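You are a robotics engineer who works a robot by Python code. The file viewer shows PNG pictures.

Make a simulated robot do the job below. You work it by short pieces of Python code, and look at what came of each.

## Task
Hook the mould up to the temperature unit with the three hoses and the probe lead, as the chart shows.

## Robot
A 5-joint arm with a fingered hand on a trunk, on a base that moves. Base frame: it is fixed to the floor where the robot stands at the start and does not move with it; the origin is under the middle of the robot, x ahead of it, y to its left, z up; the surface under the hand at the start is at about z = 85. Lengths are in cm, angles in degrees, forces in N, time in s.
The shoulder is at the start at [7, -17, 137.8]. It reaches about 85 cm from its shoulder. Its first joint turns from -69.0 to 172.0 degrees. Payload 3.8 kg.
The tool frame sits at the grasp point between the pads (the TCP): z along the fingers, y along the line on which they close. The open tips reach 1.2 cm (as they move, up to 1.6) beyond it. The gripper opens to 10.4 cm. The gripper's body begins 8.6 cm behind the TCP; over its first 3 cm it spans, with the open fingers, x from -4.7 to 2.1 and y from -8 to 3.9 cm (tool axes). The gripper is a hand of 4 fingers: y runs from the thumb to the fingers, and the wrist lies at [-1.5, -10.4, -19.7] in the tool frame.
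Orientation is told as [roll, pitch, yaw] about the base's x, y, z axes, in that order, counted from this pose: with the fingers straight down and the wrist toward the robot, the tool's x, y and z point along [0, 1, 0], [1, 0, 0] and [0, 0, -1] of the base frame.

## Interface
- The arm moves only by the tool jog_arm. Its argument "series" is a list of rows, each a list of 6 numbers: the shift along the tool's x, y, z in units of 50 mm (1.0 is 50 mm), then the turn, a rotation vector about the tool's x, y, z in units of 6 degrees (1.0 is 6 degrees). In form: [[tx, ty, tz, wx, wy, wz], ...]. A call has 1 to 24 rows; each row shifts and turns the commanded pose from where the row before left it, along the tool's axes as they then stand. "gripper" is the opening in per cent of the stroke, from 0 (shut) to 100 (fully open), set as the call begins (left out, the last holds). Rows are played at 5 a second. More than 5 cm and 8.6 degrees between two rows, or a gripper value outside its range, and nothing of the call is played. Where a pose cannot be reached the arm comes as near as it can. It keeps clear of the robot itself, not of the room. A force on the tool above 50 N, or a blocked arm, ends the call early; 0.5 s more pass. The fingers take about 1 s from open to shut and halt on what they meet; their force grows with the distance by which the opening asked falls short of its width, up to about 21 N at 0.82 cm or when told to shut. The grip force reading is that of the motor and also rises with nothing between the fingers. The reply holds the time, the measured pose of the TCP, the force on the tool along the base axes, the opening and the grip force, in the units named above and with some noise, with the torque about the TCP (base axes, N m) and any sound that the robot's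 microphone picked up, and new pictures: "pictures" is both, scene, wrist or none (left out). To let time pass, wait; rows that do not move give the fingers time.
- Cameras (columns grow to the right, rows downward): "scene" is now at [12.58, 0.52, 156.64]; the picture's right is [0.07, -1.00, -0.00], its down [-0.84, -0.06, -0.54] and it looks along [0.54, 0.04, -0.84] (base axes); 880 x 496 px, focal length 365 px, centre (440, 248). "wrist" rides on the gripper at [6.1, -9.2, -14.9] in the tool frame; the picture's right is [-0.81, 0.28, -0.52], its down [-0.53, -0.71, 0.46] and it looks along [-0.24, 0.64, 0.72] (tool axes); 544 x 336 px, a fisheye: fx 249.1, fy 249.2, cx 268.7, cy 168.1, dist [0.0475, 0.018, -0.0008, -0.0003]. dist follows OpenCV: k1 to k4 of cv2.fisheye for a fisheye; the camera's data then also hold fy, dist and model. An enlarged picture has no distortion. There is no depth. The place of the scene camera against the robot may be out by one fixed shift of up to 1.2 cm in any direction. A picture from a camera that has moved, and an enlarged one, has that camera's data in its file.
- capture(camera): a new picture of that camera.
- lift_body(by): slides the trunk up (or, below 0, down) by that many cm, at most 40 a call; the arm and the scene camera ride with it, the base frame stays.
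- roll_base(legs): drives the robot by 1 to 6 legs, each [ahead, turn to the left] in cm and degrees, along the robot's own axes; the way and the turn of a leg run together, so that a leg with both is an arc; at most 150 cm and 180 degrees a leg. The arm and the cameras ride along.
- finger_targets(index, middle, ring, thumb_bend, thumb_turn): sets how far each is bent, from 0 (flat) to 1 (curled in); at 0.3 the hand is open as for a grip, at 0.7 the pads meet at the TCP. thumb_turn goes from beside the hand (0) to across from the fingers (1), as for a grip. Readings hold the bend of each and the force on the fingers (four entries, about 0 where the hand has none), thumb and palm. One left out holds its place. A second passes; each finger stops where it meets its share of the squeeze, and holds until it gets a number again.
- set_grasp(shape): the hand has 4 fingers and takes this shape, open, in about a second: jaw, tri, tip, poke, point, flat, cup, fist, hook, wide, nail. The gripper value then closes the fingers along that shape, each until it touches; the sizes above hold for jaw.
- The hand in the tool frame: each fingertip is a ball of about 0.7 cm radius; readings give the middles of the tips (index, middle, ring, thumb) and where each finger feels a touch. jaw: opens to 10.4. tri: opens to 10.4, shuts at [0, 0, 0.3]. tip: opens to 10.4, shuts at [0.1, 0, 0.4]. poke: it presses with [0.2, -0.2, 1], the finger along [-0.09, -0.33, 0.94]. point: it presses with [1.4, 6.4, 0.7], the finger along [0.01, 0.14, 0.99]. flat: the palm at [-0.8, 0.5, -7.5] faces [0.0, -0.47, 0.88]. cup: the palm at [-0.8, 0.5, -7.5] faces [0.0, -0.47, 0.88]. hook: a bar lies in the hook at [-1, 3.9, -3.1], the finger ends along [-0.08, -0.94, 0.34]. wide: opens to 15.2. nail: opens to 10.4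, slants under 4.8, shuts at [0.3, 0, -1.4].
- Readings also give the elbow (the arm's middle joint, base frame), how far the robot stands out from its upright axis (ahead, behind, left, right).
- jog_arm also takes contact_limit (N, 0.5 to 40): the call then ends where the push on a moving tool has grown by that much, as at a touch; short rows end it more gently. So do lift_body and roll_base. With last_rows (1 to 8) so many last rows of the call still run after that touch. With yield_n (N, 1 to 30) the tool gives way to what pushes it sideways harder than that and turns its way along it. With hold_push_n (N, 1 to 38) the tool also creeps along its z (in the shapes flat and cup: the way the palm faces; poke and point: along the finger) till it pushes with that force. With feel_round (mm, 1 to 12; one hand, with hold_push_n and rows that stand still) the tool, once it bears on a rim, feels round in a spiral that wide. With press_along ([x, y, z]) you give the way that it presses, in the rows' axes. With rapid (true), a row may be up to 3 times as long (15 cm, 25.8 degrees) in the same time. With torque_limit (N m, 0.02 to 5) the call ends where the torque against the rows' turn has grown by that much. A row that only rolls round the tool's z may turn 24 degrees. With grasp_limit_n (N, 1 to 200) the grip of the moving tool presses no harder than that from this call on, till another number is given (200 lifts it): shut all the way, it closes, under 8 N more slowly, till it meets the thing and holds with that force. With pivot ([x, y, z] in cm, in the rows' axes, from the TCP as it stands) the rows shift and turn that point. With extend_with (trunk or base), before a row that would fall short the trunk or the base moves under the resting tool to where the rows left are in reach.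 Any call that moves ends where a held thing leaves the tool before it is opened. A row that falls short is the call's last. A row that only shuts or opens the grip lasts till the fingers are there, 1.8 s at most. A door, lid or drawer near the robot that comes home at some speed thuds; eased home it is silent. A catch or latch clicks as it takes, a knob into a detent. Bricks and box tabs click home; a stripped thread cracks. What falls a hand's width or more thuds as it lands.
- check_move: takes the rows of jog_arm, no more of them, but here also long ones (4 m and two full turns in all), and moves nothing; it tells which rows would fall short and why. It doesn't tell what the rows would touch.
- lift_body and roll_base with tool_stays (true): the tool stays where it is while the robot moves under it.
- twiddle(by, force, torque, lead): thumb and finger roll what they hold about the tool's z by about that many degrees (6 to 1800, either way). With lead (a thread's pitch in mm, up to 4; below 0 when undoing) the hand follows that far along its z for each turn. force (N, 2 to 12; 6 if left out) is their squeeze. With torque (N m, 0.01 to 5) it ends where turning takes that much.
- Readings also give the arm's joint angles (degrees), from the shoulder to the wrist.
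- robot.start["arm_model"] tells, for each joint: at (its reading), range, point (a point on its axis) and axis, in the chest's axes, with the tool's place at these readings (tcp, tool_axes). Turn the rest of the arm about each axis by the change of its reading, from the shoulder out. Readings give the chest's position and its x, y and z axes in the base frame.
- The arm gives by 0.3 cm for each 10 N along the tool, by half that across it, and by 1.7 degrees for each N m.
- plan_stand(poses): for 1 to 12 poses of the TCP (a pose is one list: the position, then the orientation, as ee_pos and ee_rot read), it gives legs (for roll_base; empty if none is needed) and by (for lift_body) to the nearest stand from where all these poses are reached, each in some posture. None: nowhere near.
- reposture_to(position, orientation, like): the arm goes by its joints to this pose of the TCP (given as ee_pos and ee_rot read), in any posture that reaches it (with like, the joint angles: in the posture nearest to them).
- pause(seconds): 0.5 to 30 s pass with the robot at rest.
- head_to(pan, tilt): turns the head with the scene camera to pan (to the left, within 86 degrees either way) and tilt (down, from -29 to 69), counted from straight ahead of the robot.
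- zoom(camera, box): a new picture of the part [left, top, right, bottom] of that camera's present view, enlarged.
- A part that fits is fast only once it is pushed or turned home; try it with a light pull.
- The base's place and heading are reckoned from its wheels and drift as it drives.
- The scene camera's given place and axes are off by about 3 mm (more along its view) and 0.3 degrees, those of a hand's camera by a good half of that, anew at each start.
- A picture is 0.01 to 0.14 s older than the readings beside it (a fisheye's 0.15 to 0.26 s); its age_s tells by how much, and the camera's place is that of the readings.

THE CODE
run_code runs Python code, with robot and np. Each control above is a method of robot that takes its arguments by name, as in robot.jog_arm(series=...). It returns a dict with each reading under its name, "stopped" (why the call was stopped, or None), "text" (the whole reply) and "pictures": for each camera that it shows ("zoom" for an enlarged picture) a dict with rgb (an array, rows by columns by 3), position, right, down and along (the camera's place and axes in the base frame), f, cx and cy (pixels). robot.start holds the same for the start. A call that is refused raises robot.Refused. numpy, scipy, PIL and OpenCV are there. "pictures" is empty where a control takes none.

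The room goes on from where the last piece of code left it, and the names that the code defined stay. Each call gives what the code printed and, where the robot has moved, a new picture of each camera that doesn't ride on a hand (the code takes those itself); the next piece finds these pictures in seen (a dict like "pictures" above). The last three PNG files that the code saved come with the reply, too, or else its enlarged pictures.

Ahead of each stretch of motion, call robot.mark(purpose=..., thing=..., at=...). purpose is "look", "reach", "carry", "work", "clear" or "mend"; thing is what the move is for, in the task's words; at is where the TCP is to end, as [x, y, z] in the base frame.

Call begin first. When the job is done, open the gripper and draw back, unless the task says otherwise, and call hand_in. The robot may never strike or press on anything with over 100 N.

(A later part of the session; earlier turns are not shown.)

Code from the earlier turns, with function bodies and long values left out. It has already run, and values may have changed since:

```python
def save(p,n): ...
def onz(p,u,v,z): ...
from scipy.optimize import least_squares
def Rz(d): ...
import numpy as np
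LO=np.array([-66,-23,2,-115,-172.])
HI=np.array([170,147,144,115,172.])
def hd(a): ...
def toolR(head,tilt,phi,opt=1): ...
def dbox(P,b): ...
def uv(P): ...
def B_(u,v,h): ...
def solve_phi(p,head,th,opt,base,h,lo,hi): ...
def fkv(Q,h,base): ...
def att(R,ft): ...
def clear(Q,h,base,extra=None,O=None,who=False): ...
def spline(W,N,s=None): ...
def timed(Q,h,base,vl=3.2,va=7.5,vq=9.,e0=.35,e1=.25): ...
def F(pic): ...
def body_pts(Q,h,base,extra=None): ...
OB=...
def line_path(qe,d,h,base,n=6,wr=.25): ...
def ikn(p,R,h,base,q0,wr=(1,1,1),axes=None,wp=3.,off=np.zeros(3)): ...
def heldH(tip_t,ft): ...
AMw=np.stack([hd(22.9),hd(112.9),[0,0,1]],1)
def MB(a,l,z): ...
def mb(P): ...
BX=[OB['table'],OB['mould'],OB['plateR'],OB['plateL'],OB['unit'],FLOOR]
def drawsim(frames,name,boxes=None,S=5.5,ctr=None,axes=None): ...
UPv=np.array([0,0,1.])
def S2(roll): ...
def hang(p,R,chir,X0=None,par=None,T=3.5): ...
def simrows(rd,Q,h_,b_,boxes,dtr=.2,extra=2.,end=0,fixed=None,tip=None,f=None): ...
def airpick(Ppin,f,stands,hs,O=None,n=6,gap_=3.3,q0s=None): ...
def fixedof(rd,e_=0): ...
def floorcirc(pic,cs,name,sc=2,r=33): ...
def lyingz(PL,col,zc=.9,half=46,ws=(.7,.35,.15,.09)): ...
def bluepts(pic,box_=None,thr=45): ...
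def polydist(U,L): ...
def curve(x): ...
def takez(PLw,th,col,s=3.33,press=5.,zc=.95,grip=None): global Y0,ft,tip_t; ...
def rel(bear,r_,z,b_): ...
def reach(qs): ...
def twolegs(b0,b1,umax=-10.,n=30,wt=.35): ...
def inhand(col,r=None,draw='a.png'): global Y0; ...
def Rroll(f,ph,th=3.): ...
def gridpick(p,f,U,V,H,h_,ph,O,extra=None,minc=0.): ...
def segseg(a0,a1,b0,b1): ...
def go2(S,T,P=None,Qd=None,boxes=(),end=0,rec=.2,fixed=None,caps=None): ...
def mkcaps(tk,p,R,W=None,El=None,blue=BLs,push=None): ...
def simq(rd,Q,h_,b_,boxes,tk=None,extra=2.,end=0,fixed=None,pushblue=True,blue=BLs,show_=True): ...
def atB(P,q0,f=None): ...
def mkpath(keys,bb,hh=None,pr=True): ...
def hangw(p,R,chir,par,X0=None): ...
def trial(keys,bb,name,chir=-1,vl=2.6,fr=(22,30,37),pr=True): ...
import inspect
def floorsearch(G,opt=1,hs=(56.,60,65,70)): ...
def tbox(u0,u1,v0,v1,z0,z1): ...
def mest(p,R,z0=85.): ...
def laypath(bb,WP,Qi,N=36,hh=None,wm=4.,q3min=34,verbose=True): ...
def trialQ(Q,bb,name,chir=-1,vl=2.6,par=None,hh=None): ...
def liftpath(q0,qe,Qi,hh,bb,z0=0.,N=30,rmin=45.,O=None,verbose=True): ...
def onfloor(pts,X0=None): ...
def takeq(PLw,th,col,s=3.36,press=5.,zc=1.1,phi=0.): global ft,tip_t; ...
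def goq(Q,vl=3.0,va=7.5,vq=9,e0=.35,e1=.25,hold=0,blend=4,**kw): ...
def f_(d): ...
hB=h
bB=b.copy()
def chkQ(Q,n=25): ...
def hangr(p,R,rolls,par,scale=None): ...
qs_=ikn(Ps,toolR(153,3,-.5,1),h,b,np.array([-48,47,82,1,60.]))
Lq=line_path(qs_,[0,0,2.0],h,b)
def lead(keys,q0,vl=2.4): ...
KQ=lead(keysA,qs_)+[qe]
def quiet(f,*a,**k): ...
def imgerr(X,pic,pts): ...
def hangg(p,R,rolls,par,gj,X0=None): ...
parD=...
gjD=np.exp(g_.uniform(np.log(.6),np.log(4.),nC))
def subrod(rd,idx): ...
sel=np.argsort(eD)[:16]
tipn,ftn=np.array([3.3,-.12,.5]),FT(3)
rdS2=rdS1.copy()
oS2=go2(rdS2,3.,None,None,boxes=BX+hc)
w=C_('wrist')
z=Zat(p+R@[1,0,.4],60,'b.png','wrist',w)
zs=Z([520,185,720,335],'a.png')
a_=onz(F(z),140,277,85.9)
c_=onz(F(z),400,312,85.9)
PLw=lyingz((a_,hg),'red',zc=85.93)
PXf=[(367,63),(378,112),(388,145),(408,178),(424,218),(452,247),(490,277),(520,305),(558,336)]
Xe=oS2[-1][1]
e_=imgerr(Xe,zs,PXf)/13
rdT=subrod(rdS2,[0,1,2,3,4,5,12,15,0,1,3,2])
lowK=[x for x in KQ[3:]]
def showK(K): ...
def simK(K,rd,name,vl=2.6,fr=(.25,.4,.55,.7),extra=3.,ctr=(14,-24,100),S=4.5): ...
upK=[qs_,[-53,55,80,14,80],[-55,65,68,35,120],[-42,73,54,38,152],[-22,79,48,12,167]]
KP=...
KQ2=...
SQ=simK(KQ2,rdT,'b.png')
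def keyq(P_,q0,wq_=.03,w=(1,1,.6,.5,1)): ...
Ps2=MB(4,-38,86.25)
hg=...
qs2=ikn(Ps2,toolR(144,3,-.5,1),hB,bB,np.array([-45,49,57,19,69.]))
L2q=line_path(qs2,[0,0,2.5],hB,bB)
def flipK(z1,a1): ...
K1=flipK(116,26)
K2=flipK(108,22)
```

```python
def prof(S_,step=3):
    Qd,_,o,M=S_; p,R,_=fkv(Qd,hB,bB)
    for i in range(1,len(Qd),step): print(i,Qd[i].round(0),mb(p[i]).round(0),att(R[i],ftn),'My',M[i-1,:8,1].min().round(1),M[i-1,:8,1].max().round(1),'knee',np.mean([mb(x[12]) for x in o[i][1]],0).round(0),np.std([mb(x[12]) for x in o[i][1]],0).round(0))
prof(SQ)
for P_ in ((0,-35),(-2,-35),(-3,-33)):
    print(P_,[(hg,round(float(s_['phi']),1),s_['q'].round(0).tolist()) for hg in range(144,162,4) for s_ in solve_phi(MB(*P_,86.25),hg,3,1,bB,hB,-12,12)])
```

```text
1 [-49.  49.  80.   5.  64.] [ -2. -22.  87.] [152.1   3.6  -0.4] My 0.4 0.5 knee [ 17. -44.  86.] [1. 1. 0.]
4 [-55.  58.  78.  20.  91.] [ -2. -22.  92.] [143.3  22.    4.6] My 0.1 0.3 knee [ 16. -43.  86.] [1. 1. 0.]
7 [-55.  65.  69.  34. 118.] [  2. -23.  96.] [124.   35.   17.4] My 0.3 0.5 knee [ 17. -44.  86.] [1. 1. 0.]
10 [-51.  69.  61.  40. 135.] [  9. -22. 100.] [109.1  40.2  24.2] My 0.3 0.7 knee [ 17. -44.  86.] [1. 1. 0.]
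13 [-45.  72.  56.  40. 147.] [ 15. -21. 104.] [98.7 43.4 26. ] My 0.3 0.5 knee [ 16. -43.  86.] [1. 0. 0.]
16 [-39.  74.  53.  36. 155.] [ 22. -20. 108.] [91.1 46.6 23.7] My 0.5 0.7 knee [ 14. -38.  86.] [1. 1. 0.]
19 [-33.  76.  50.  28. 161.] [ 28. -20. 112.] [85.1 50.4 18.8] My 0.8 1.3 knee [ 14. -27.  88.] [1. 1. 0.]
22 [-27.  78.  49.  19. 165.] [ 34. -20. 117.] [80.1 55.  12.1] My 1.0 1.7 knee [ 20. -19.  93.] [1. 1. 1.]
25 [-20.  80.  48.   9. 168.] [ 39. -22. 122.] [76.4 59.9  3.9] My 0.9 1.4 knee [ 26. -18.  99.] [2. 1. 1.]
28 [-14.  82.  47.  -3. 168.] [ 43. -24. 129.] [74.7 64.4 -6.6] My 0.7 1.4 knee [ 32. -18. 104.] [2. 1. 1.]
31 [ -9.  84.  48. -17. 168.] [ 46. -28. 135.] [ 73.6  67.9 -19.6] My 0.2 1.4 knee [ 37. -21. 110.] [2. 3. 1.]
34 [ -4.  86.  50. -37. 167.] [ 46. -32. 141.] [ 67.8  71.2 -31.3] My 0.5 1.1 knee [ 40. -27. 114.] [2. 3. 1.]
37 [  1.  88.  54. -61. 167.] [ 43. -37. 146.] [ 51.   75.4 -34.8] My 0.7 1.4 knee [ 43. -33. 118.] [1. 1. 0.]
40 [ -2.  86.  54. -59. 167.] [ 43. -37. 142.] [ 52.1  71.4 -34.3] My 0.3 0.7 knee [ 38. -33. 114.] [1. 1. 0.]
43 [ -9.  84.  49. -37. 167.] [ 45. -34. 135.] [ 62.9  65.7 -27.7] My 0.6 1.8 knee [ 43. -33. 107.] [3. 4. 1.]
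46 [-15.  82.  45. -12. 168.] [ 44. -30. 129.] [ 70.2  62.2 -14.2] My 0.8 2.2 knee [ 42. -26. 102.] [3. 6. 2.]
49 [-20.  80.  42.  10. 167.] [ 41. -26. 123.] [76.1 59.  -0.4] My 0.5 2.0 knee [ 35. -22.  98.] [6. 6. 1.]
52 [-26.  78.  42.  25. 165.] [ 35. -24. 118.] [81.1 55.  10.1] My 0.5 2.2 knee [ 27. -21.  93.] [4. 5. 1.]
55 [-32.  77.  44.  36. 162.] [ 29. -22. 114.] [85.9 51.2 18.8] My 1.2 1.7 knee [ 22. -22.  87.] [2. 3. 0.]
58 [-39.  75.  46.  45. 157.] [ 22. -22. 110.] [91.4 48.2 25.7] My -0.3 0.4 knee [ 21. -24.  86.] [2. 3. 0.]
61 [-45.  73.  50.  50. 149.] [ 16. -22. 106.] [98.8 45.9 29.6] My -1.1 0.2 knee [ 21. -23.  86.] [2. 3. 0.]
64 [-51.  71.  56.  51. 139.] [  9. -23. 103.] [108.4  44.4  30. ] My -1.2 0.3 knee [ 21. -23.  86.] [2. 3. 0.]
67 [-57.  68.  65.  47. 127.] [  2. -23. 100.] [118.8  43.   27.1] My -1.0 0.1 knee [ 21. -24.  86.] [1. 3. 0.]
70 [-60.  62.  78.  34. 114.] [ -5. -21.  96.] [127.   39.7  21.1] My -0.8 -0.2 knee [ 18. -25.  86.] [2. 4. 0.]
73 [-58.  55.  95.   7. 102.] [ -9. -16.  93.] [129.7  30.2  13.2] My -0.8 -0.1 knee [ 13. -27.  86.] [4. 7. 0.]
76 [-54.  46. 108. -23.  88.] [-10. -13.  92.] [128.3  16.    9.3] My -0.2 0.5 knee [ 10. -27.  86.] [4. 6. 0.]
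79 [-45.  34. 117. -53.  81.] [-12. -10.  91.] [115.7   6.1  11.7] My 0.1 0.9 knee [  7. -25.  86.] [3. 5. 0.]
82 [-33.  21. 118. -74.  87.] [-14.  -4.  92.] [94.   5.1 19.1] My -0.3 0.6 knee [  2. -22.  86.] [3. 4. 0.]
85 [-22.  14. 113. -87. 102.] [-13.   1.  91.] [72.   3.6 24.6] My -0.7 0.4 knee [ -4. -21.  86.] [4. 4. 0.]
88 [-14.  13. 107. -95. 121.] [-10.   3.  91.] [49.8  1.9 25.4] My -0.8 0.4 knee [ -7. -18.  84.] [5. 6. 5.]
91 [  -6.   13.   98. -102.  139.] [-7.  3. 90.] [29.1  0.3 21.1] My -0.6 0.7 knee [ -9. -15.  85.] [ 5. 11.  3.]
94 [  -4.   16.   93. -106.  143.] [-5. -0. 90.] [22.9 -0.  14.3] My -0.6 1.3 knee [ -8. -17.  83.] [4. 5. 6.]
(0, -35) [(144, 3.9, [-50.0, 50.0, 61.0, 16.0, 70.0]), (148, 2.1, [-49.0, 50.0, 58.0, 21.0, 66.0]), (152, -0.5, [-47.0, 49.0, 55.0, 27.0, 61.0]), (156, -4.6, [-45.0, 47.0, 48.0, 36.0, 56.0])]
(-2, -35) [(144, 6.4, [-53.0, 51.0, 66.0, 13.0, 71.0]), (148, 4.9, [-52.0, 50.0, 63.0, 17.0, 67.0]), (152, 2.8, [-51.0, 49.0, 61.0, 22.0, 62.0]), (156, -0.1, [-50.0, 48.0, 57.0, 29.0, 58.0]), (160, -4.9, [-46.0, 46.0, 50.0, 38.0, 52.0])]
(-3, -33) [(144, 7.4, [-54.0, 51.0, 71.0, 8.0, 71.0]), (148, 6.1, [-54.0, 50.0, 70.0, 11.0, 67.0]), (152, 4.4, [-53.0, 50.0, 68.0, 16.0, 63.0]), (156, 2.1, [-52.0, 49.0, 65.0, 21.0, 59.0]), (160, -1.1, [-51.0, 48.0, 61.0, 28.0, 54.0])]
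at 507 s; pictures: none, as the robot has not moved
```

```python
rdT2=subrod(rdS2,[0,1,2,3,4,5,12,15,0,1,3,2,0,1,4,3,0,1,4,3]); rdT2.B=20; rdT2.mu[8:,0]=[.24,.22,.35,.22,.3,.4,.27,.3,.42,.27,.3,.4]
gjs=np.array([1,1,1,1,1,1,1,1,1,1,1,1,.6,1.6,.4,2,1.4,2.5,.7,1.4]); rdT2.k[0]*=gjs[:,None]; print((rdT2.k[0,:,5]/rdT2.k[1,:,5]).round(1))
def side(X):
    """turn of the hose at its bend, seen from above, from the held plug: right turn gives -1"""
    out=[]
    for x in X:
        d=np.diff(x[8:17,:2],axis=0); an=np.unwrap(np.arctan2(d[:,1],d[:,0])); dd=np.diff(x[1:-1,:2],axis=0); tot=np.unwrap(np.arctan2(dd[:,1],dd[:,0])); out.append((int(np.degrees(an[-1]-an[0])),int(np.degrees(tot[-1]-tot[0]))))
    return out
def relay(K,name,rd=None,vl=2.8,hg=153,P_=(-2.5,-22.7)):
    S_=quiet(simK,K,rd or rdT2,name,vl=vl,extra=.6); Qd,r2,o,M=S_; hc=[(MB(*P_,86.)+s_*2.3*hd(hg-90),Rz(hg),np.array([1.5,.7,1.])) for s_ in (1,-1)]
    r3=r2.copy(); o2=go2(r3,2.5,None,None,boxes=BX+hc); sd=side(o2[-1][1]); n=len(Qd)
    print('rows',n,'left',sum(a<0 and abs(t)<170 for a,t in sd),'of',len(sd),sd,'\n  My max',M[...,1].max(0).round(1),'min',M[...,1].min(0).round(1))
    drawsim([o[int(n*x)] for x in (.5,.65,.8)]+[o[-1],o2[-1]],name,ctr=(20,-28,100),S=4.5); return Qd,r3,o,M
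dnK=[[-56,67,65,45,126],[-55,57,78,17,84],Lq[0],qs_]
KR1=upK+[[-4,86,50,-35,167],[2,88,56,-70,167],[-8,84,50,-40,167],[-24,79,42,20,166],[-42,74,48,48,153]]+dnK
KR2=upK+[[-8,85,50,-35,167],[-6,85,58,-80,167],[-14,80,46,-45,167],[-26,76,38,10,167],[-42,73,42,46,155]]+dnK
RL1=relay(KR1,'a.png'); RL2=relay(KR2,'b.png')
```

```text
[1.4 0.8 1.1 0.7 2.6 1.1 2.  1.2 1.4 0.8 0.7 1.1 0.9 1.2 1.  1.3 2.  1.9 1.8 0.9]
rows 73 left 12 of 20 [(-97, 11), (110, 53), (-98, 12), (-98, -8), (99, 44), (-113, -1), (-99, 8), (273, 366), (-103, -16), (264, 338), (-92, 27), (-98, 5), (100, 42), (283, 379), (-98, -8), (-109, -19), (-127, -8), (258, 340), (265, 364), (-98, 35)] 
  My max [2.3 3.2 1.3 3.  2.4 2.  2.2 1.9 2.6 2.  2.2 1.3 2.6 2.5 2.4 2.4 2.7 2.  2.2 2.2] min [-1.3 -1.4 -0.3 -0.1 -1.3 -0.2 -0.4 -0.6 -0.2 -0.1 -1.1 -0.  -0.2 -1.6 -0.9 -0.8 -0.8 -1.3 -1.  -1.3]
rows 72 left 1 of 20 [(93, 36), (110, 48), (90, 21), (116, 66), (96, 39), (98, 36), (89, 29), (105, 40), (118, 67), (136, 86), (-84, 20), (110, 55), (103, 48), (102, 39), (108, 52), (103, 48), (95, 36), (118, 59), (104, 47), (93, 31)] 
  My max [1.7 1.8 1.1 1.6 1.5 2.  1.7 2.1 1.8 1.8 1.6 1.2 1.7 1.7 1.6 1.6 1.6 1.8 1.5 1.5] min [-1.3 -1.1 -0.6 -0.8 -1.3 -0.5 -0.3 -0.4 -1.  -0.8 -1.  -0.4 -1.1 -1.4 -0.9 -1.1 -1.5 -1.2 -1.1 -1.2]
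at 507 s; pictures: a.png, b.png
```

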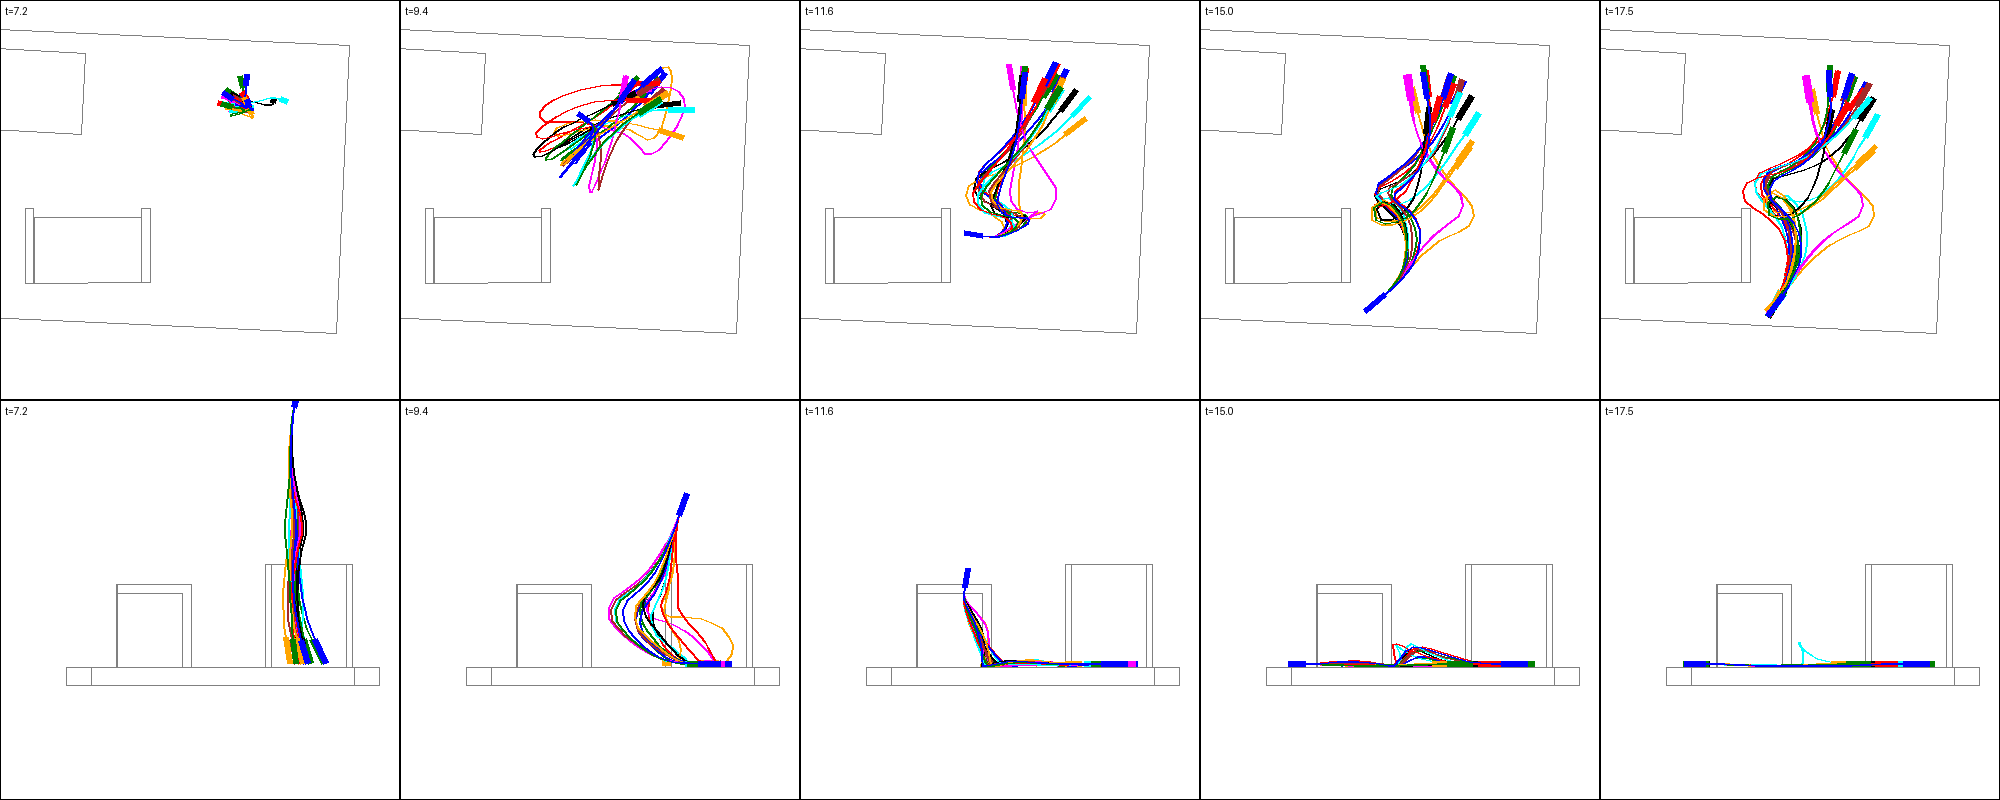

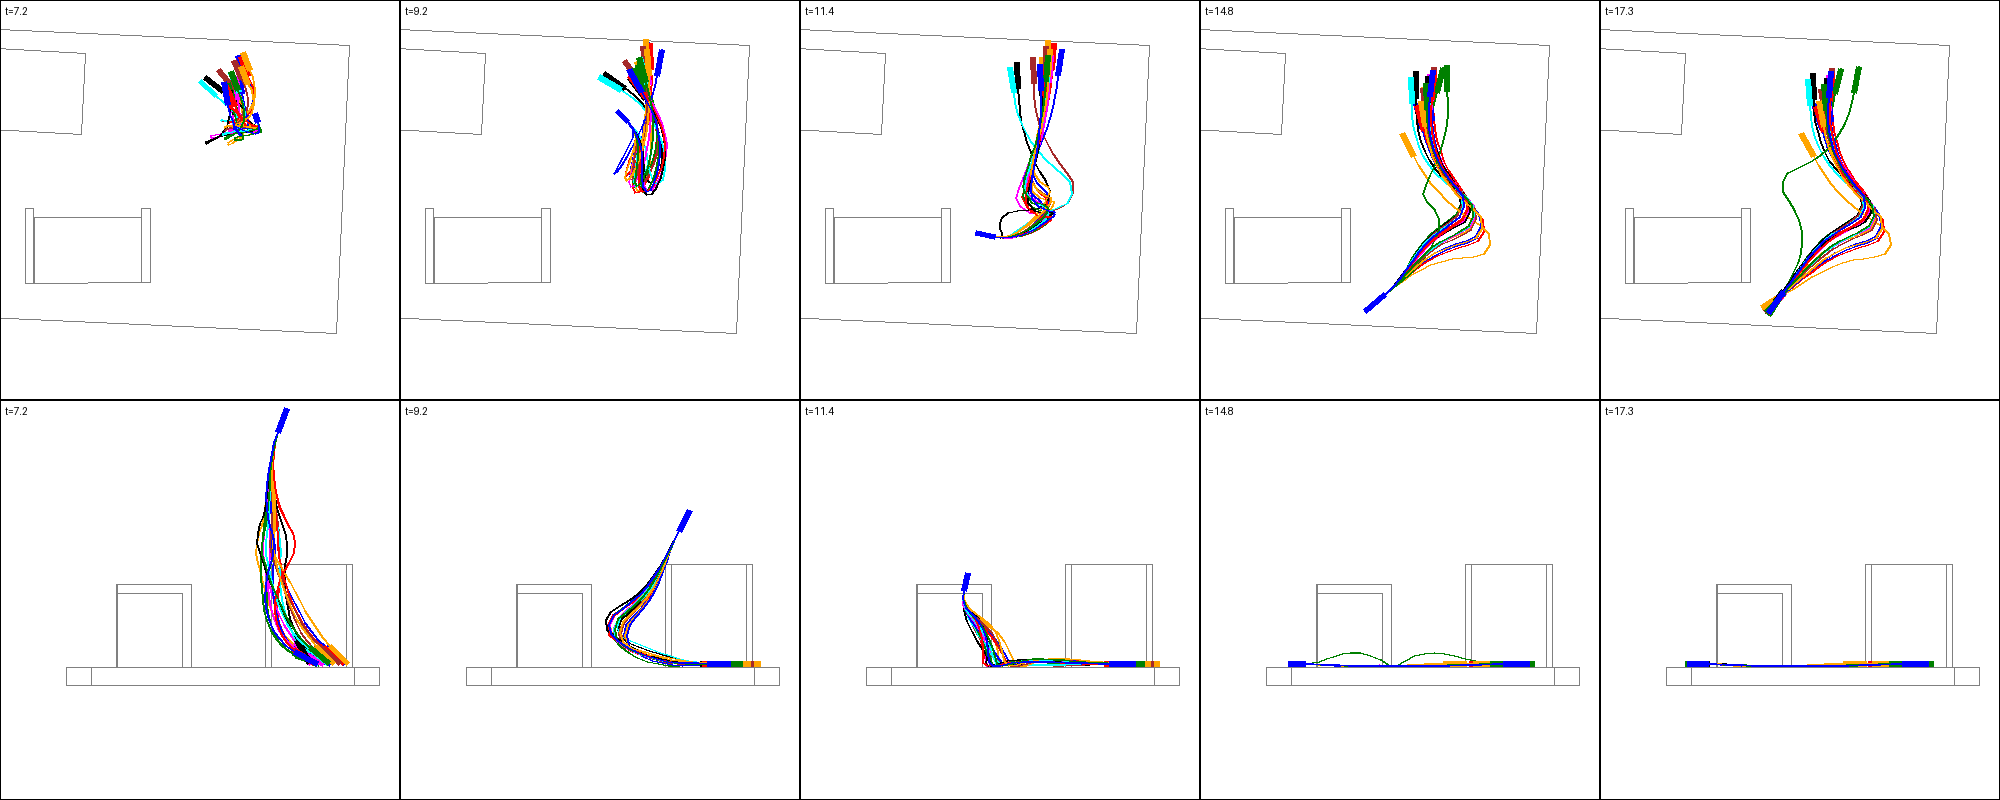

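```python
def simB(rd,segs,name,fr=(.3,.5,.7,.85),extra=3.,ctr=(14,-24,98),S=4.5,boxes=None,quiet_=False,end=0,fixed=None,pushblue=True):
    """segs: list of (Q rows, h, base rows)"""
    Q=np.vstack([np.broadcast_to(s_[0],(max(np.atleast_2d(s_[0]).shape[0],np.atleast_2d(s_[2]).shape[0],np.size(s_[1])),5)) for s_ in segs]); ns=[max(np.atleast_2d(s_[0]).shape[0],np.atleast_2d(s_[2]).shape[0],np.size(s_[1])) for s_ in segs]
    Hs=np.concatenate([np.broadcast_to(s_[1],n) for s_,n in zip(segs,ns)]); Bs=np.vstack([np.broadcast_to(s_[2],(n,3)) for s_,n in zip(segs,ns)])
    r2,o,M=simq(rd,Q,Hs,Bs,boxes or BX+[OB['pC']],extra=extra,end=end,fixed=fixed,pushblue=pushblue); n=len(Q); print('  rows',n,'turns',side(o[-1][1]),'\n  knee',[mb(x[12]).round(0)[:2].tolist() for x in o[-1][1]]); drawsim([o[int(n*x)] for x in fr]+[o[-1]],name,ctr=ctr,S=S); return Q,r2,o,M
bT=B_(-26,-31,43)
for q_ in ([8,88,38,50,167],[8,88,38,70,167],[8,88,36,90,160],[0,86,36,70,167],[-10,83,36,70,167],[-22,80,38,72,160],[-35,76,42,72,150],[-47,72,52,66,135],[-56,66,66,52,115],[-58,58,84,25,95]):
    x=np.array(q_,float); p,R,k=fkv(x,hB,bT); print(q_,mb(p).round(0),att(R,ftn),'z',(R[:,2]@AMw).round(1),'y',(R[:,1]@AMw).round(1),np.round(mest(p,R),1),'W',mb(k['W']).round(0),'El',uv(k['El']).round(0))
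```

```text
[8, 88, 38, 50, 167] [ 32. -34. 152.] [174.5  76.3 -77.3] z [ 0.3  1.  -0. ] y [ 0.9 -0.3  0.2] [0.2 1. ] W [ 17. -50. 148.] El [ 16. -61.]
[8, 88, 38, 70, 167] [ 25. -30. 152.] [-168.6   73.6  -74.3] z [-0.1  1.  -0. ] y [1.  0.1 0.3] [0.3 1.2] W [ 17. -50. 148.] El [ 16. -61.]
[8, 88, 36, 90, 160] [ 18. -29. 151.] [-159.7   64.6  -65.8] z [-0.4  0.9 -0.1] y [0.8 0.4 0.4] [0.8 1.7] W [ 17. -51. 148.] El [ 16. -61.]
[0, 86, 36, 70, 167] [ 26. -31. 145.] [162.4  79.  -46.4] z [-0.1  1.  -0.1] y [1.  0.1 0.1] [0.6 0.6] W [ 17. -51. 143.] El [ 16. -61.]
[-10, 83, 36, 70, 167] [ 25. -32. 136.] [107.4  78.6   9.2] z [-0.1  1.  -0.1] y [ 1.   0.1 -0. ] [ 0.6 -0.1] W [ 15. -52. 137.] El [ 15. -62.]
[-22, 80, 38, 72, 160] [ 20. -33. 126.] [98.  69.8 23.7] z [-0.2  1.  -0.3] y [ 1.   0.1 -0.1] [ 0.8 -0.4] W [ 13. -53. 131.] El [ 14. -63.]
[-35, 76, 42, 72, 150] [ 13. -35. 116.] [98.3 61.  29.1] z [-0.3  0.9 -0.4] y [ 1.   0.2 -0.2] [ 1.  -0.5] W [  8. -55. 125.] El [ 11. -64.]
[-47, 72, 52, 66, 135] [  4. -35. 108.] [108.4  53.7  26.2] z [-0.4  0.8 -0.5] y [ 0.9  0.3 -0.3] [ 1.  -0.5] W [  2. -54. 119.] El [  9. -66.]
[-56, 66, 66, 52, 115] [ -5. -34. 100.] [122.5  45.8  17.1] z [-0.4  0.7 -0.6] y [ 0.9  0.4 -0.2] [ 0.8 -0.2] W [ -6. -52. 114.] El [  5. -68.]
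[-58, 58, 84, 25, 95] [-10. -30.  94.] [131.1  32.4   7.3] z [-0.3  0.5 -0.8] y [ 0.9  0.4 -0.1] [ 0.6 -0.1] W [-14. -45. 110.] El [  0. -69.]
at 507 s; pictures: none, as the robot has not moved
```

```python
g_=np.random.default_rng(11); nE=20
parN=np.c_[g_.uniform(8,12,nE),g_.uniform(.007,.0085,nE),g_.uniform(.27,.33,nE),g_.uniform(.22,.38,nE),g_.uniform(.9,1.02,nE)]; rollN=np.linspace(-50,70,nE); gjN=np.exp(g_.uniform(np.log(.7),np.log(2.5),nE))
bT=np.r_[bB[:2],bB[2]-13]
KN=[[9,89,38,40,167],[-2,85,37,55,167],[-16,81,37,64,165],[-31,77,40,68,154],[-44,73,48,66,139],[-54,67,62,54,118],[-56,59,79,30,98]]
p_,R_,_=fkv(np.array(KN[0],float),hB,bT); rdN=hangg(p_,R_,rollN,parN,gjN)
Q1=timed(spline(np.array(KN,float),40),hB,bT,vl=2.6,vq=10); Bt=bT+np.array([0,0,13.])*((1-np.cos(np.linspace(0,np.pi,9)))/2)[:,None]
print(mb(fkv(Q1[-1],hB,bT)[0]),mb(fkv(Q1[-1],hB,bB)[0]))
Q2=timed(spline([Q1[-1],np.array([-54,46,104,-18,88.])]+lowK,30),hB,bB,vl=2.4,vq=10,e1=.2)
SN=simB(rdN,[(Q1,hB,bT),(Q1[-1],hB,Bt),(Q2,hB,bB)],'a.png',fr=(.2,.35,.5,.7))
```

```text
[ -8.01 -29.37  94.44] [ -4.26 -19.28  94.44]
  pitch min [-0.9 -2.1 -2.1 -1.7 -1.8 -1.6 -0.9 -0.2 -0.1 -0.1 -0.1 -0.1 -0.1 -0.1 -0.1 -0.3 -0.3 -0.2 -0.3 -0.6] max [ 1.4  2.   9.5  9.3  1.7  1.6  1.5  8.4  8.1 16.4  1.9  9.9  7.6  6.8  1.8  1.4  1.7  1.4  1.7  1.4] last [0.6 2.  5.3 4.5 1.7 0.6 0.6 4.5 6.8 4.1 1.9 5.2 5.1 5.5 1.8 1.3 1.6 1.3 1.7 1.2] | yaw max [ 2.4  2.4 12.   4.2  2.5  3.1  2.4  3.6  3.9 11.9  2.5  7.9  3.8  4.3  2.6  3.   2.8  3.   2.7  2.5] last [-1.2 -1.8 -1.  -1.9 -1.8 -1.7 -1.2 -0.2 -0.8 -3.2 -1.8 -0.7 -1.  -1.4 -1.4 -1.9 -1.6 -1.8 -1.5 -1.6]
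  other plug [((12, -35, 86), -11, 0), ((-6, -22, 86), -18, 3), ((-14, 1, 40), -29, -82), ((-18, -9, 40), -116, -70), ((-4, -21, 86), -5, 0), ((10, -36, 86), -17, 0), ((11, -35, 86), -12, 0), ((-4, 15, 43), 59, -64), ((-10, 9, 41), 14, -69), ((-22, -20, 45), -95, -62), ((-6, -23, 86), -16, 0), ((-10, 9, 41), 109, -77), ((-10, 6, 40), 81, -83), ((-12, -3, 39), -87, -80), ((15, -28, 86), -12, 0), ((11, -26, 86), -4, 0), ((11, -26, 86), -6, 0), ((13, -25, 86), -7, 0), ((11, -26, 86), -5, 0), ((8, -24, 86), -1, 0)]
  rows 68 turns [(-67, 136), (61, 129), (-170, -232), (-106, 41), (40, 139), (-73, 129), (-73, 134), (-63, -138), (-113, -185), (-70, 52), (36, 130), (-166, -89), (183, 237), (-199, -293), (80, 135), (101, 142), (100, 141), (98, 139), (99, 143), (110, 146)] 
  knee [[-0.0, -12.0], [-18.0, -9.0], [-12.0, -2.0], [-10.0, -5.0], [-16.0, -10.0], [-1.0, -13.0], [-0.0, -12.0], [-12.0, 3.0], [-15.0, 1.0], [-11.0, -9.0], [-17.0, -10.0], [-14.0, -0.0], [-14.0, -2.0], [-14.0, -4.0], [-9.0, -20.0], [-14.0, -21.0], [-14.0, -21.0], [-13.0, -21.0], [-15.0, -20.0], [-17.0, -20.0]]
at 507 s; pictures: a.png
```

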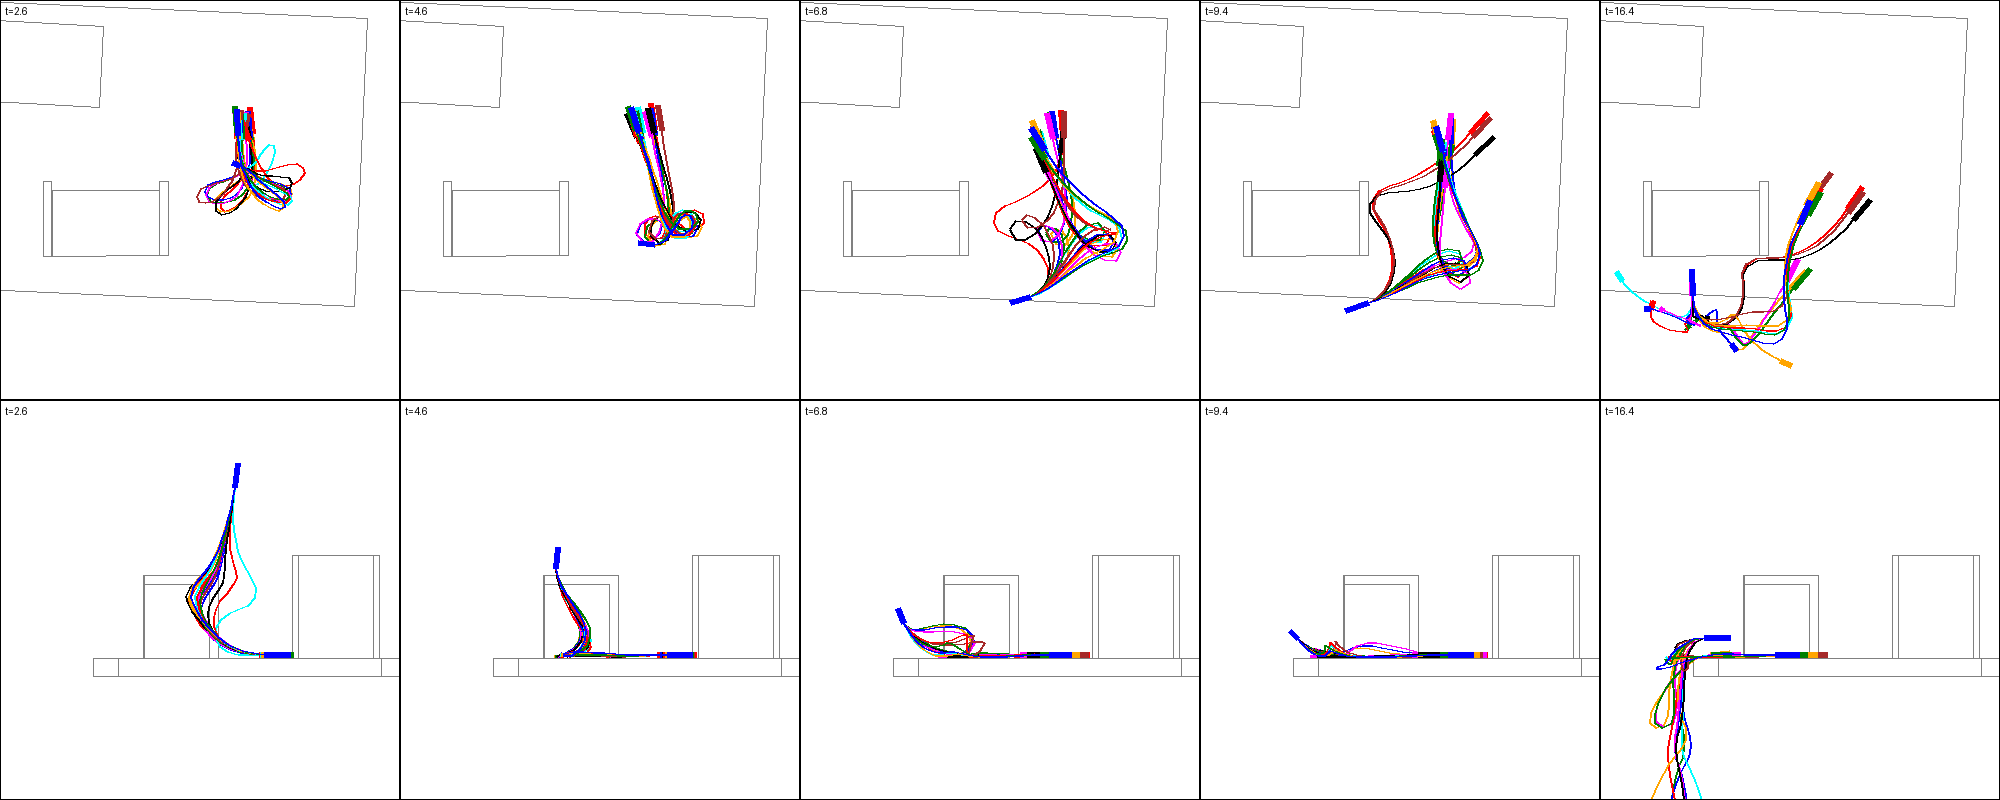

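```python
def natlay(bb,F0=(30,-50),N=16,want=75,endP=(0,-30,97),Qi=None,hh=None,q3min=36,wf=.3,verbose=True):
    hh=hh or hB; zs_=np.linspace(151,endP[2],N); Wq=np.array([1,1,.8,.6,.45]); ex=heldH(tipn,ftn); Ox={k:v for k,v in OB.items() if k in('table','mould','plateR','unit','carton','wall')}
    def ev(Q):
        P,r_,p,R=body_pts(Q,hh,bb,ex); m=np.array([mb(x) for x in p]); d=m[0,:2]-m[:,:2]; ds=np.linalg.norm(d,axis=1); yv=np.cross(R[:,:,2]+.8*(R@ftn),UPv)@AMw; yv=.5*yv+.5*(R[:,:,1]@AMw)
        mg=np.degrees(np.arctan2(d[:,0]*yv[:,1]-d[:,1]*yv[:,0],d[:,0]*yv[:,0]+d[:,1]*yv[:,1])); return P,r_,p,R,m,ds,mg
    def f(x):
        Q=x.reshape(-1,5); P,r_,p,R,m,ds,mg=ev(Q); my,mz=mest(p,R); D=np.stack([dbox(P,b_)-r_ for b_ in Ox.values()],-1).min(-1); act=(zs_<147)&(zs_>102)
        return np.concatenate([.35*(np.diff(Q,2,axis=0)*Wq).ravel(),.03*(np.diff(Q,axis=0)*Wq).ravel(),.8*np.diff(p,2,axis=0).ravel(),m[:,2]-zs_,wf*(m[0,:2]-F0),.4*(m[-1,:2]-endP[:2]),4*np.maximum(np.abs(my)-1.,0),.15*np.maximum(want-mg,0)*act,.4*np.maximum(.7*(151-zs_)-ds,0),np.maximum(m[:,1]+27,0)*(zs_>100),2*np.maximum(3-D,0).ravel()])
    Qi=spline(np.array(Qi if Qi is not None else [[8,88,38,55,167],[-10,80,48,55,160],[-35,72,60,55,140],[-55,62,78,35,105]],float),N); lo=np.tile(LO+5,N); hi=np.tile(HI-5,N); lo[2::5]=q3min
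    r=least_squares(f,np.clip(Qi.ravel(),lo+.1,hi-.1),bounds=(lo,hi),max_nfev=60); Q=r.x.reshape(-1,5); P,r_,p,R,m,ds,mg=ev(Q); my,mz=mest(p,R); print('cost',round(r.cost,1))
    if verbose:
        for i in list(range(0,N,2))+[N-1]: print('  ',Q[i].round(0),m[i].round(0),att(R[i],ftn),'dist %.0f margin %.0f My %.1f'%(ds[i],mg[i],my[i]))
    return Q
NL={}
for dh_ in (-13,-22,-30):
    print(dh_); NL[dh_]=natlay(np.r_[bB[:2],bB[2]+dh_])
```

```text
-13
cost 17.1
   [ 13.  88.  36.   4. 143.] [ 39. -50. 151.] [109.8  62.3 -62.3] dist 0 margin -0 My 1.0
   [ 13.  80.  37.  35. 133.] [ 37. -36. 144.] [143.5  54.2 -64.8] dist 15 margin 59 My 1.1
   [  8.  74.  38.  58. 124.] [ 30. -28. 137.] [165.2  46.9 -64.1] dist 24 margin 70 My 1.0
   [ -0.  71.  36.  77. 118.] [ 22. -27. 129.] [177.9  43.8 -60.2] dist 29 margin 74 My 1.0
   [ -9.  66.  36.  89. 107.] [ 14. -27. 122.] [-173.2   39.8  -58.8] dist 34 margin 74 My 1.0
   [-16.  60.  37.  95.  87.] [  8. -27. 115.] [-169.9   27.7  -59.7] dist 39 margin 74 My 1.1
   [-22.  54.  40.  94.  58.] [  3. -27. 108.] [-174.6    7.3  -58.4] dist 42 margin 72 My 1.1
   [-28.  48.  43.  86.  26.] [  1. -28. 101.] [178.1 -16.6 -53.5] dist 44 margin 70 My 0.9
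   [-31.  45.  44.  81.  10.] [ -1. -29.  97.] [176.1 -29.1 -49.3] dist 45 margin 71 My 0.8
-22
cost 2.0
   [ 24.  80.  36.  37. 123.] [ 31. -50. 151.] [143.2  45.4 -78.9] dist 0 margin -0 My 0.6
   [ 23.  72.  37.  45. 103.] [ 31. -43. 144.] [146.5  30.4 -75.8] dist 7 margin 73 My 1.0
   [20. 66. 39. 54. 82.] [ 30. -37. 137.] [149.9  13.6 -74.3] dist 13 margin 77 My 1.0
   [14. 61. 42. 62. 60.] [ 27. -32. 129.] [152.7  -4.9 -73.5] dist 18 margin 79 My 1.0
   [ 5. 57. 47. 68. 39.] [ 23. -29. 122.] [154.8 -22.3 -73.1] dist 22 margin 79 My 1.0
   [-5. 54. 52. 70. 18.] [ 17. -27. 115.] [156.3 -36.9 -71.8] dist 26 margin 77 My 1.0
   [-16.  50.  57.  69.   0.] [ 11. -27. 108.] [158.5 -48.3 -67.2] dist 30 margin 74 My 1.0
   [-27.  45.  62.  63. -16.] [  3. -28. 101.] [164.4 -57.  -55.9] dist 35 margin 76 My 0.9
   [-32.  42.  64.  60. -24.] [ -0. -29.  97.] [170.6 -60.6 -46.1] dist 37 margin 80 My 0.8
-30
cost 1.2
   [14. 84. 63. 20. 24.] [ 29. -52. 151.] [102.9 -55.9 -81.3] dist 0 margin -0 My 0.9
   [ 9. 80. 66. 25. 15.] [ 29. -46. 144.] [112.4 -64.3 -79.5] dist 5 margin 74 My 1.0
   [ 3. 75. 69. 31.  5.] [ 27. -41. 137.] [122.1 -70.6 -77.5] dist 11 margin 79 My 0.9
   [-3. 70. 73. 36. -4.] [ 24. -37. 129.] [130.8 -74.8 -75.6] dist 16 margin 82 My 0.9
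   [ -9.  64.  75.  40. -14.] [ 20. -33. 122.] [136.8 -77.  -74.6] dist 20 margin 81 My 0.9
   [-16.  57.  77.  43. -23.] [ 15. -31. 115.] [140.6 -77.5 -72.9] dist 25 margin 77 My 0.9
   [-22.  48.  78.  43. -32.] [  9. -29. 108.] [145.8 -77.1 -65.9] dist 30 margin 74 My 1.0
   [-27.  39.  78.  42. -40.] [  2. -29. 101.] [157.3 -76.1 -49.1] dist 35 margin 79 My 1.0
   [-29.  35.  77.  40. -44.] [ -1. -29.  97.] [166.4 -75.4 -36.7] dist 37 margin 86 My 0.9
at 507 s; pictures: none, as the robot has not moved
```

```python
src_=inspect.getsource(natlay).replace("4*np.maximum(np.abs(my)-1.,0),","4*np.maximum(np.abs(my)-1.,0),3*np.maximum(np.abs(mz)-1.6,0),.2*np.maximum(np.interp(zs_,[95,110,150],[25,45,65])-np.degrees(np.arcsin((R@ftn)[:,2])),0),").replace('def natlay','def natlay2'); exec(src_)
for dh_ in (-14,-20,-26):
    print(dh_); NL[dh_]=natlay2(np.r_[bB[:2],bB[2]+dh_],F0=(31,-49))
```

```text
-14
cost 17.7
   [  8.  89.  36.   8. 155.] [ 38. -50. 151.] [113.   69.5 -61.3] dist 0 margin -0 My 0.7
   [  6.  83.  40.  38. 147.] [ 35. -36. 144.] [143.4  63.1 -58.2] dist 15 margin 58 My 1.1
   [  1.  78.  41.  61. 138.] [ 27. -28. 137.] [165.4  57.9 -55.8] dist 25 margin 70 My 1.0
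   [ -7.  74.  41.  79. 130.] [ 19. -27. 129.] [178.2  54.9 -51.6] dist 31 margin 74 My 1.0
   [-17.  70.  44.  88. 119.] [ 11. -27. 122.] [-174.2   52.9  -48.7] dist 36 margin 75 My 1.0
   [-27.  66.  50.  87. 105.] [  5. -27. 115.] [-173.6   48.8  -45.5] dist 41 margin 73 My 1.1
   [-36.  62.  56.  77.  91.] [  1. -27. 108.] [178.2  41.2 -38.2] dist 44 margin 69 My 1.1
   [-41.  58.  62.  60.  81.] [ -1. -28. 101.] [164.1  32.1 -27. ] dist 45 margin 62 My 0.9
   [-43.  56.  64.  50.  77.] [ -2. -29.  97.] [156.5  27.  -21.2] dist 45 margin 58 My 0.8
-20
cost 9.5
   [  7.  89.  36.  36. 158.] [ 31. -49. 151.] [139.4  69.7 -66. ] dist 0 margin -0 My 0.6
   [  4.  83.  45.  48. 149.] [ 28. -38. 144.] [152.9  63.8 -58.8] dist 11 margin 66 My 1.0
   [ -1.  78.  51.  60. 140.] [ 23. -30. 137.] [166.3  59.2 -54.8] dist 20 margin 74 My 1.0
   [ -9.  75.  54.  71. 130.] [ 16. -28. 129.] [176.7  56.  -51.1] dist 26 margin 77 My 1.0
   [-19.  71.  58.  77. 119.] [  9. -27. 122.] [-177.2   53.5  -48.1] dist 31 margin 76 My 1.0
   [-29.  67.  63.  76. 105.] [  3. -27. 115.] [-178.4   48.8  -44.1] dist 36 margin 72 My 1.1
   [-37.  63.  68.  65.  91.] [ -1. -27. 108.] [172.2  40.7 -36.7] dist 39 margin 67 My 1.2
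   [-41.  58.  72.  48.  81.] [ -2. -28. 101.] [156.3  31.8 -26.1] dist 39 margin 58 My 1.0
   [-41.  56.  74.  37.  78.] [ -2. -29.  97.] [147.3  27.  -20.6] dist 38 margin 51 My 0.8
-26
cost 8.1
   [  8.  88.  36.  45. 158.] [ 25. -54. 151.] [143.1  68.9 -66.8] dist 0 margin -0 My 0.6
   [  4.  83.  45.  48. 150.] [ 25. -46. 144.] [147.   64.6 -58.7] dist 8 margin 72 My 1.0
   [ -0.  78.  52.  52. 141.] [ 22. -39. 137.] [153.7  60.8 -54.5] dist 15 margin 76 My 0.9
   [ -6.  72.  59.  55. 130.] [ 18. -33. 129.] [160.5  56.9 -52. ] dist 22 margin 77 My 0.9
   [-13.  67.  65.  57. 119.] [ 13. -29. 122.] [165.   52.7 -50.4] dist 27 margin 76 My 1.0
   [-20.  62.  70.  55. 106.] [  8. -27. 115.] [164.4  47.6 -47.6] dist 31 margin 73 My 1.0
   [-27.  57.  73.  49.  91.] [  4. -27. 108.] [158.3  40.2 -42.2] dist 34 margin 66 My 1.1
   [-32.  51.  76.  39.  78.] [  0. -28. 101.] [147.7  31.8 -34.3] dist 36 margin 58 My 0.9
   [-34.  48.  77.  33.  73.] [ -2. -29.  97.] [141.9  27.4 -29.6] dist 37 margin 53 My 0.7
at 507 s; pictures: none, as the robot has not moved
```

```python
def fullN(dh_,name,QN=None,qturn=(-52,53,96,0,84),ncut=12):
    bT=np.r_[bB[:2],bB[2]+dh_]; QN=NL[dh_] if QN is None else QN; qt=np.array(qturn,float); p_,R_,_=fkv(QN[0],hB,bT); rd=hangg(p_,R_,rollN,parN,gjN)
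    Q1=timed(spline(list(QN[:ncut:2])+[qt],40),hB,bT,vl=2.6,vq=10); Bt=bT-np.array([0,0,dh_])*((1-np.cos(np.linspace(0,np.pi,10)))/2)[:,None]; print(mb(fkv(qt,hB,bT)[0]),mb(fkv(qt,hB,bB)[0]),att(fkv(qt,hB,bB)[1],ftn),clear(qt,hB,bB,heldH(tipn,ftn),who=True))
    Q2=timed(spline([qt]+lowK,30),hB,bB,vl=2.4,vq=10,e1=.2); return simB(rd,[(Q1,hB,bT),(qt,hB,Bt),(Q2,hB,bB)],name,fr=(.2,.33,.5,.7))
SN1=fullN(-20,'a.png'); SN2=fullN(-14,'b.png')
```

```text
[ -9.82 -28.14  92.3 ] [ -5.34 -13.03  92.3 ] [144.3  20.4   1.2] {'table': (5.7, (22,)), 'mould': (0.7, (8,)), 'plateR': (0.2, (15,)), 'sC': (5.2, (11,)), 'sD': (2.7, (12,)), 'pC': (4.4, (16,)), 'blue1': (4.3, (19,))}
  pitch min [ 0.  -0.1 -0.4 -0.2 -0.1  0.1  0.1  0.2  0.  -0.2  0.1  0.1 -0.   0.3  0.2 -0.2 -0.2 -0.1  0.  -0.4] max [1.4 1.5 1.7 1.7 1.4 1.8 1.4 1.4 1.8 1.6 1.5 1.5 1.6 1.5 1.4 1.6 1.8 1.5 1.7 1.3] last [0.6 0.5 0.5 0.5 0.6 0.6 0.6 0.6 0.8 0.6 0.7 0.7 0.7 1.  0.9 0.9 1.  0.9 1.7 1.2] | yaw max [2.4 3.1 3.  2.5 2.9 3.1 2.4 2.8 3.5 2.8 3.  2.9 2.8 2.6 2.7 3.3 3.1 3.1 2.6 2.5] last [-1.3 -1.7 -1.7 -1.3 -1.4 -1.7 -1.3 -1.3 -1.8 -1.5 -1.5 -1.6 -1.5 -1.5 -1.5 -1.8 -1.8 -1.7 -1.5 -1.5]
  other plug [((11, -36, 86), -16, 0), ((11, -35, 86), -12, 0), ((10, -36, 86), -15, 0), ((12, -35, 86), -13, 0), ((13, -35, 86), -7, 0), ((9, -36, 86), -18, 0), ((10, -36, 86), -15, 0), ((13, -35, 86), -11, 0), ((12, -35, 86), -13, 0), ((8, -37, 86), -20, 0), ((13, -35, 86), -10, 0), ((9, -36, 86), -16, 0), ((8, -36, 86), -21, 0), ((10, -36, 86), -16, 0), ((12, -35, 86), -11, 0), ((12, -35, 86), -10, 0), ((11, -35, 86), -13, 0), ((13, -34, 86), -7, 0), ((10, -26, 86), -6, 0), ((6, -24, 86), 0, 0)]
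  rows 69 turns [(-69, 131), (-70, 134), (-74, 131), (-67, 134), (-63, 139), (-73, 129), (-74, 131), (-59, 135), (-65, 133), (-76, 126), (-61, 136), (-77, 129), (-80, 125), (-70, 130), (-62, 135), (-66, 136), (-66, 133), (-63, 139), (99, 142), (111, 148)] 
  knee [[-0.0, -13.0], [-0.0, -13.0], [-0.0, -13.0], [-0.0, -13.0], [-0.0, -13.0], [-1.0, -13.0], [-0.0, -12.0], [-0.0, -13.0], [-1.0, -13.0], [-1.0, -13.0], [-0.0, -13.0], [-0.0, -12.0], [-1.0, -12.0], [-0.0, -13.0], [-1.0, -13.0], [-0.0, -13.0], [-0.0, -13.0], [-0.0, -13.0], [-15.0, -20.0], [-18.0, -19.0]]
[ -7.92 -23.78  92.3 ] [ -5.34 -13.03  92.3 ] [144.3  20.4   1.2] {'table': (5.7, (22,)), 'mould': (0.7, (8,)), 'plateR': (0.2, (15,)), 'sC': (5.2, (11,)), 'sD': (2.7, (12,)), 'pC': (4.4, (16,)), 'blue1': (4.3, (19,))}
  pitch min [-0.3 -0.5 -0.6 -0.5 -0.6 -0.6 -0.2 -0.3 -0.4 -0.4 -0.3 -0.2 -0.3  0.  -0.  -0.2  0.1 -0.  -0.1 -0.2] max [1.4 1.4 1.5 1.3 1.3 1.6 1.2 1.3 1.7 1.5 1.4 1.4 1.4 1.4 1.3 1.5 1.7 1.4 1.8 1.4] last [0.6 0.5 0.5 0.5 0.6 0.6 0.6 0.6 0.8 0.6 0.7 0.7 0.7 1.1 1.  0.9 1.6 1.3 1.7 1.2] | yaw max [2.4 3.  3.  2.4 2.9 3.1 2.4 2.7 3.4 2.8 3.  2.8 2.8 2.6 2.6 3.2 2.8 2.9 2.7 2.5] last [-1.2 -1.6 -1.6 -1.2 -1.4 -1.6 -1.2 -1.3 -1.7 -1.5 -1.5 -1.5 -1.6 -1.4 -1.5 -1.8 -1.6 -1.8 -1.5 -1.6]
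  other plug [((12, -34, 86), -10, 0), ((13, -34, 86), -6, 0), ((12, -34, 86), -11, 0), ((13, -34, 86), -6, 0), ((14, -33, 86), 0, 0), ((11, -35, 86), -13, 0), ((12, -34, 86), -9, 0), ((15, -33, 86), -4, 0), ((14, -33, 86), -6, 0), ((11, -34, 86), -12, 0), ((15, -33, 86), -2, 0), ((11, -34, 86), -10, 0), ((10, -35, 86), -17, 0), ((12, -34, 86), -12, 0), ((14, -33, 86), -4, 0), ((13, -34, 86), -6, 0), ((12, -25, 86), -5, 0), ((13, -26, 86), -7, 0), ((11, -25, 86), -1, 0), ((9, -24, 86), 0, 0)]
  rows 72 turns [(-66, 137), (-67, 140), (-72, 136), (-64, 141), (-59, 146), (-71, 134), (-72, 138), (-53, 143), (-59, 141), (-72, 135), (-54, 144), (-73, 136), (-78, 130), (-64, 135), (-57, 142), (-63, 141), (100, 142), (98, 139), (100, 147), (110, 147)] 
  knee [[-0.0, -12.0], [-0.0, -12.0], [-0.0, -12.0], [-0.0, -13.0], [-1.0, -13.0], [-0.0, -12.0], [-0.0, -12.0], [-1.0, -13.0], [-1.0, -12.0], [-0.0, -12.0], [-1.0, -13.0], [-0.0, -12.0], [-0.0, -12.0], [-1.0, -12.0], [-1.0, -13.0], [-0.0, -12.0], [-14.0, -21.0], [-13.0, -21.0], [-14.0, -20.0], [-16.0, -20.0]]
at 507 s; pictures: a.png, b.png
```

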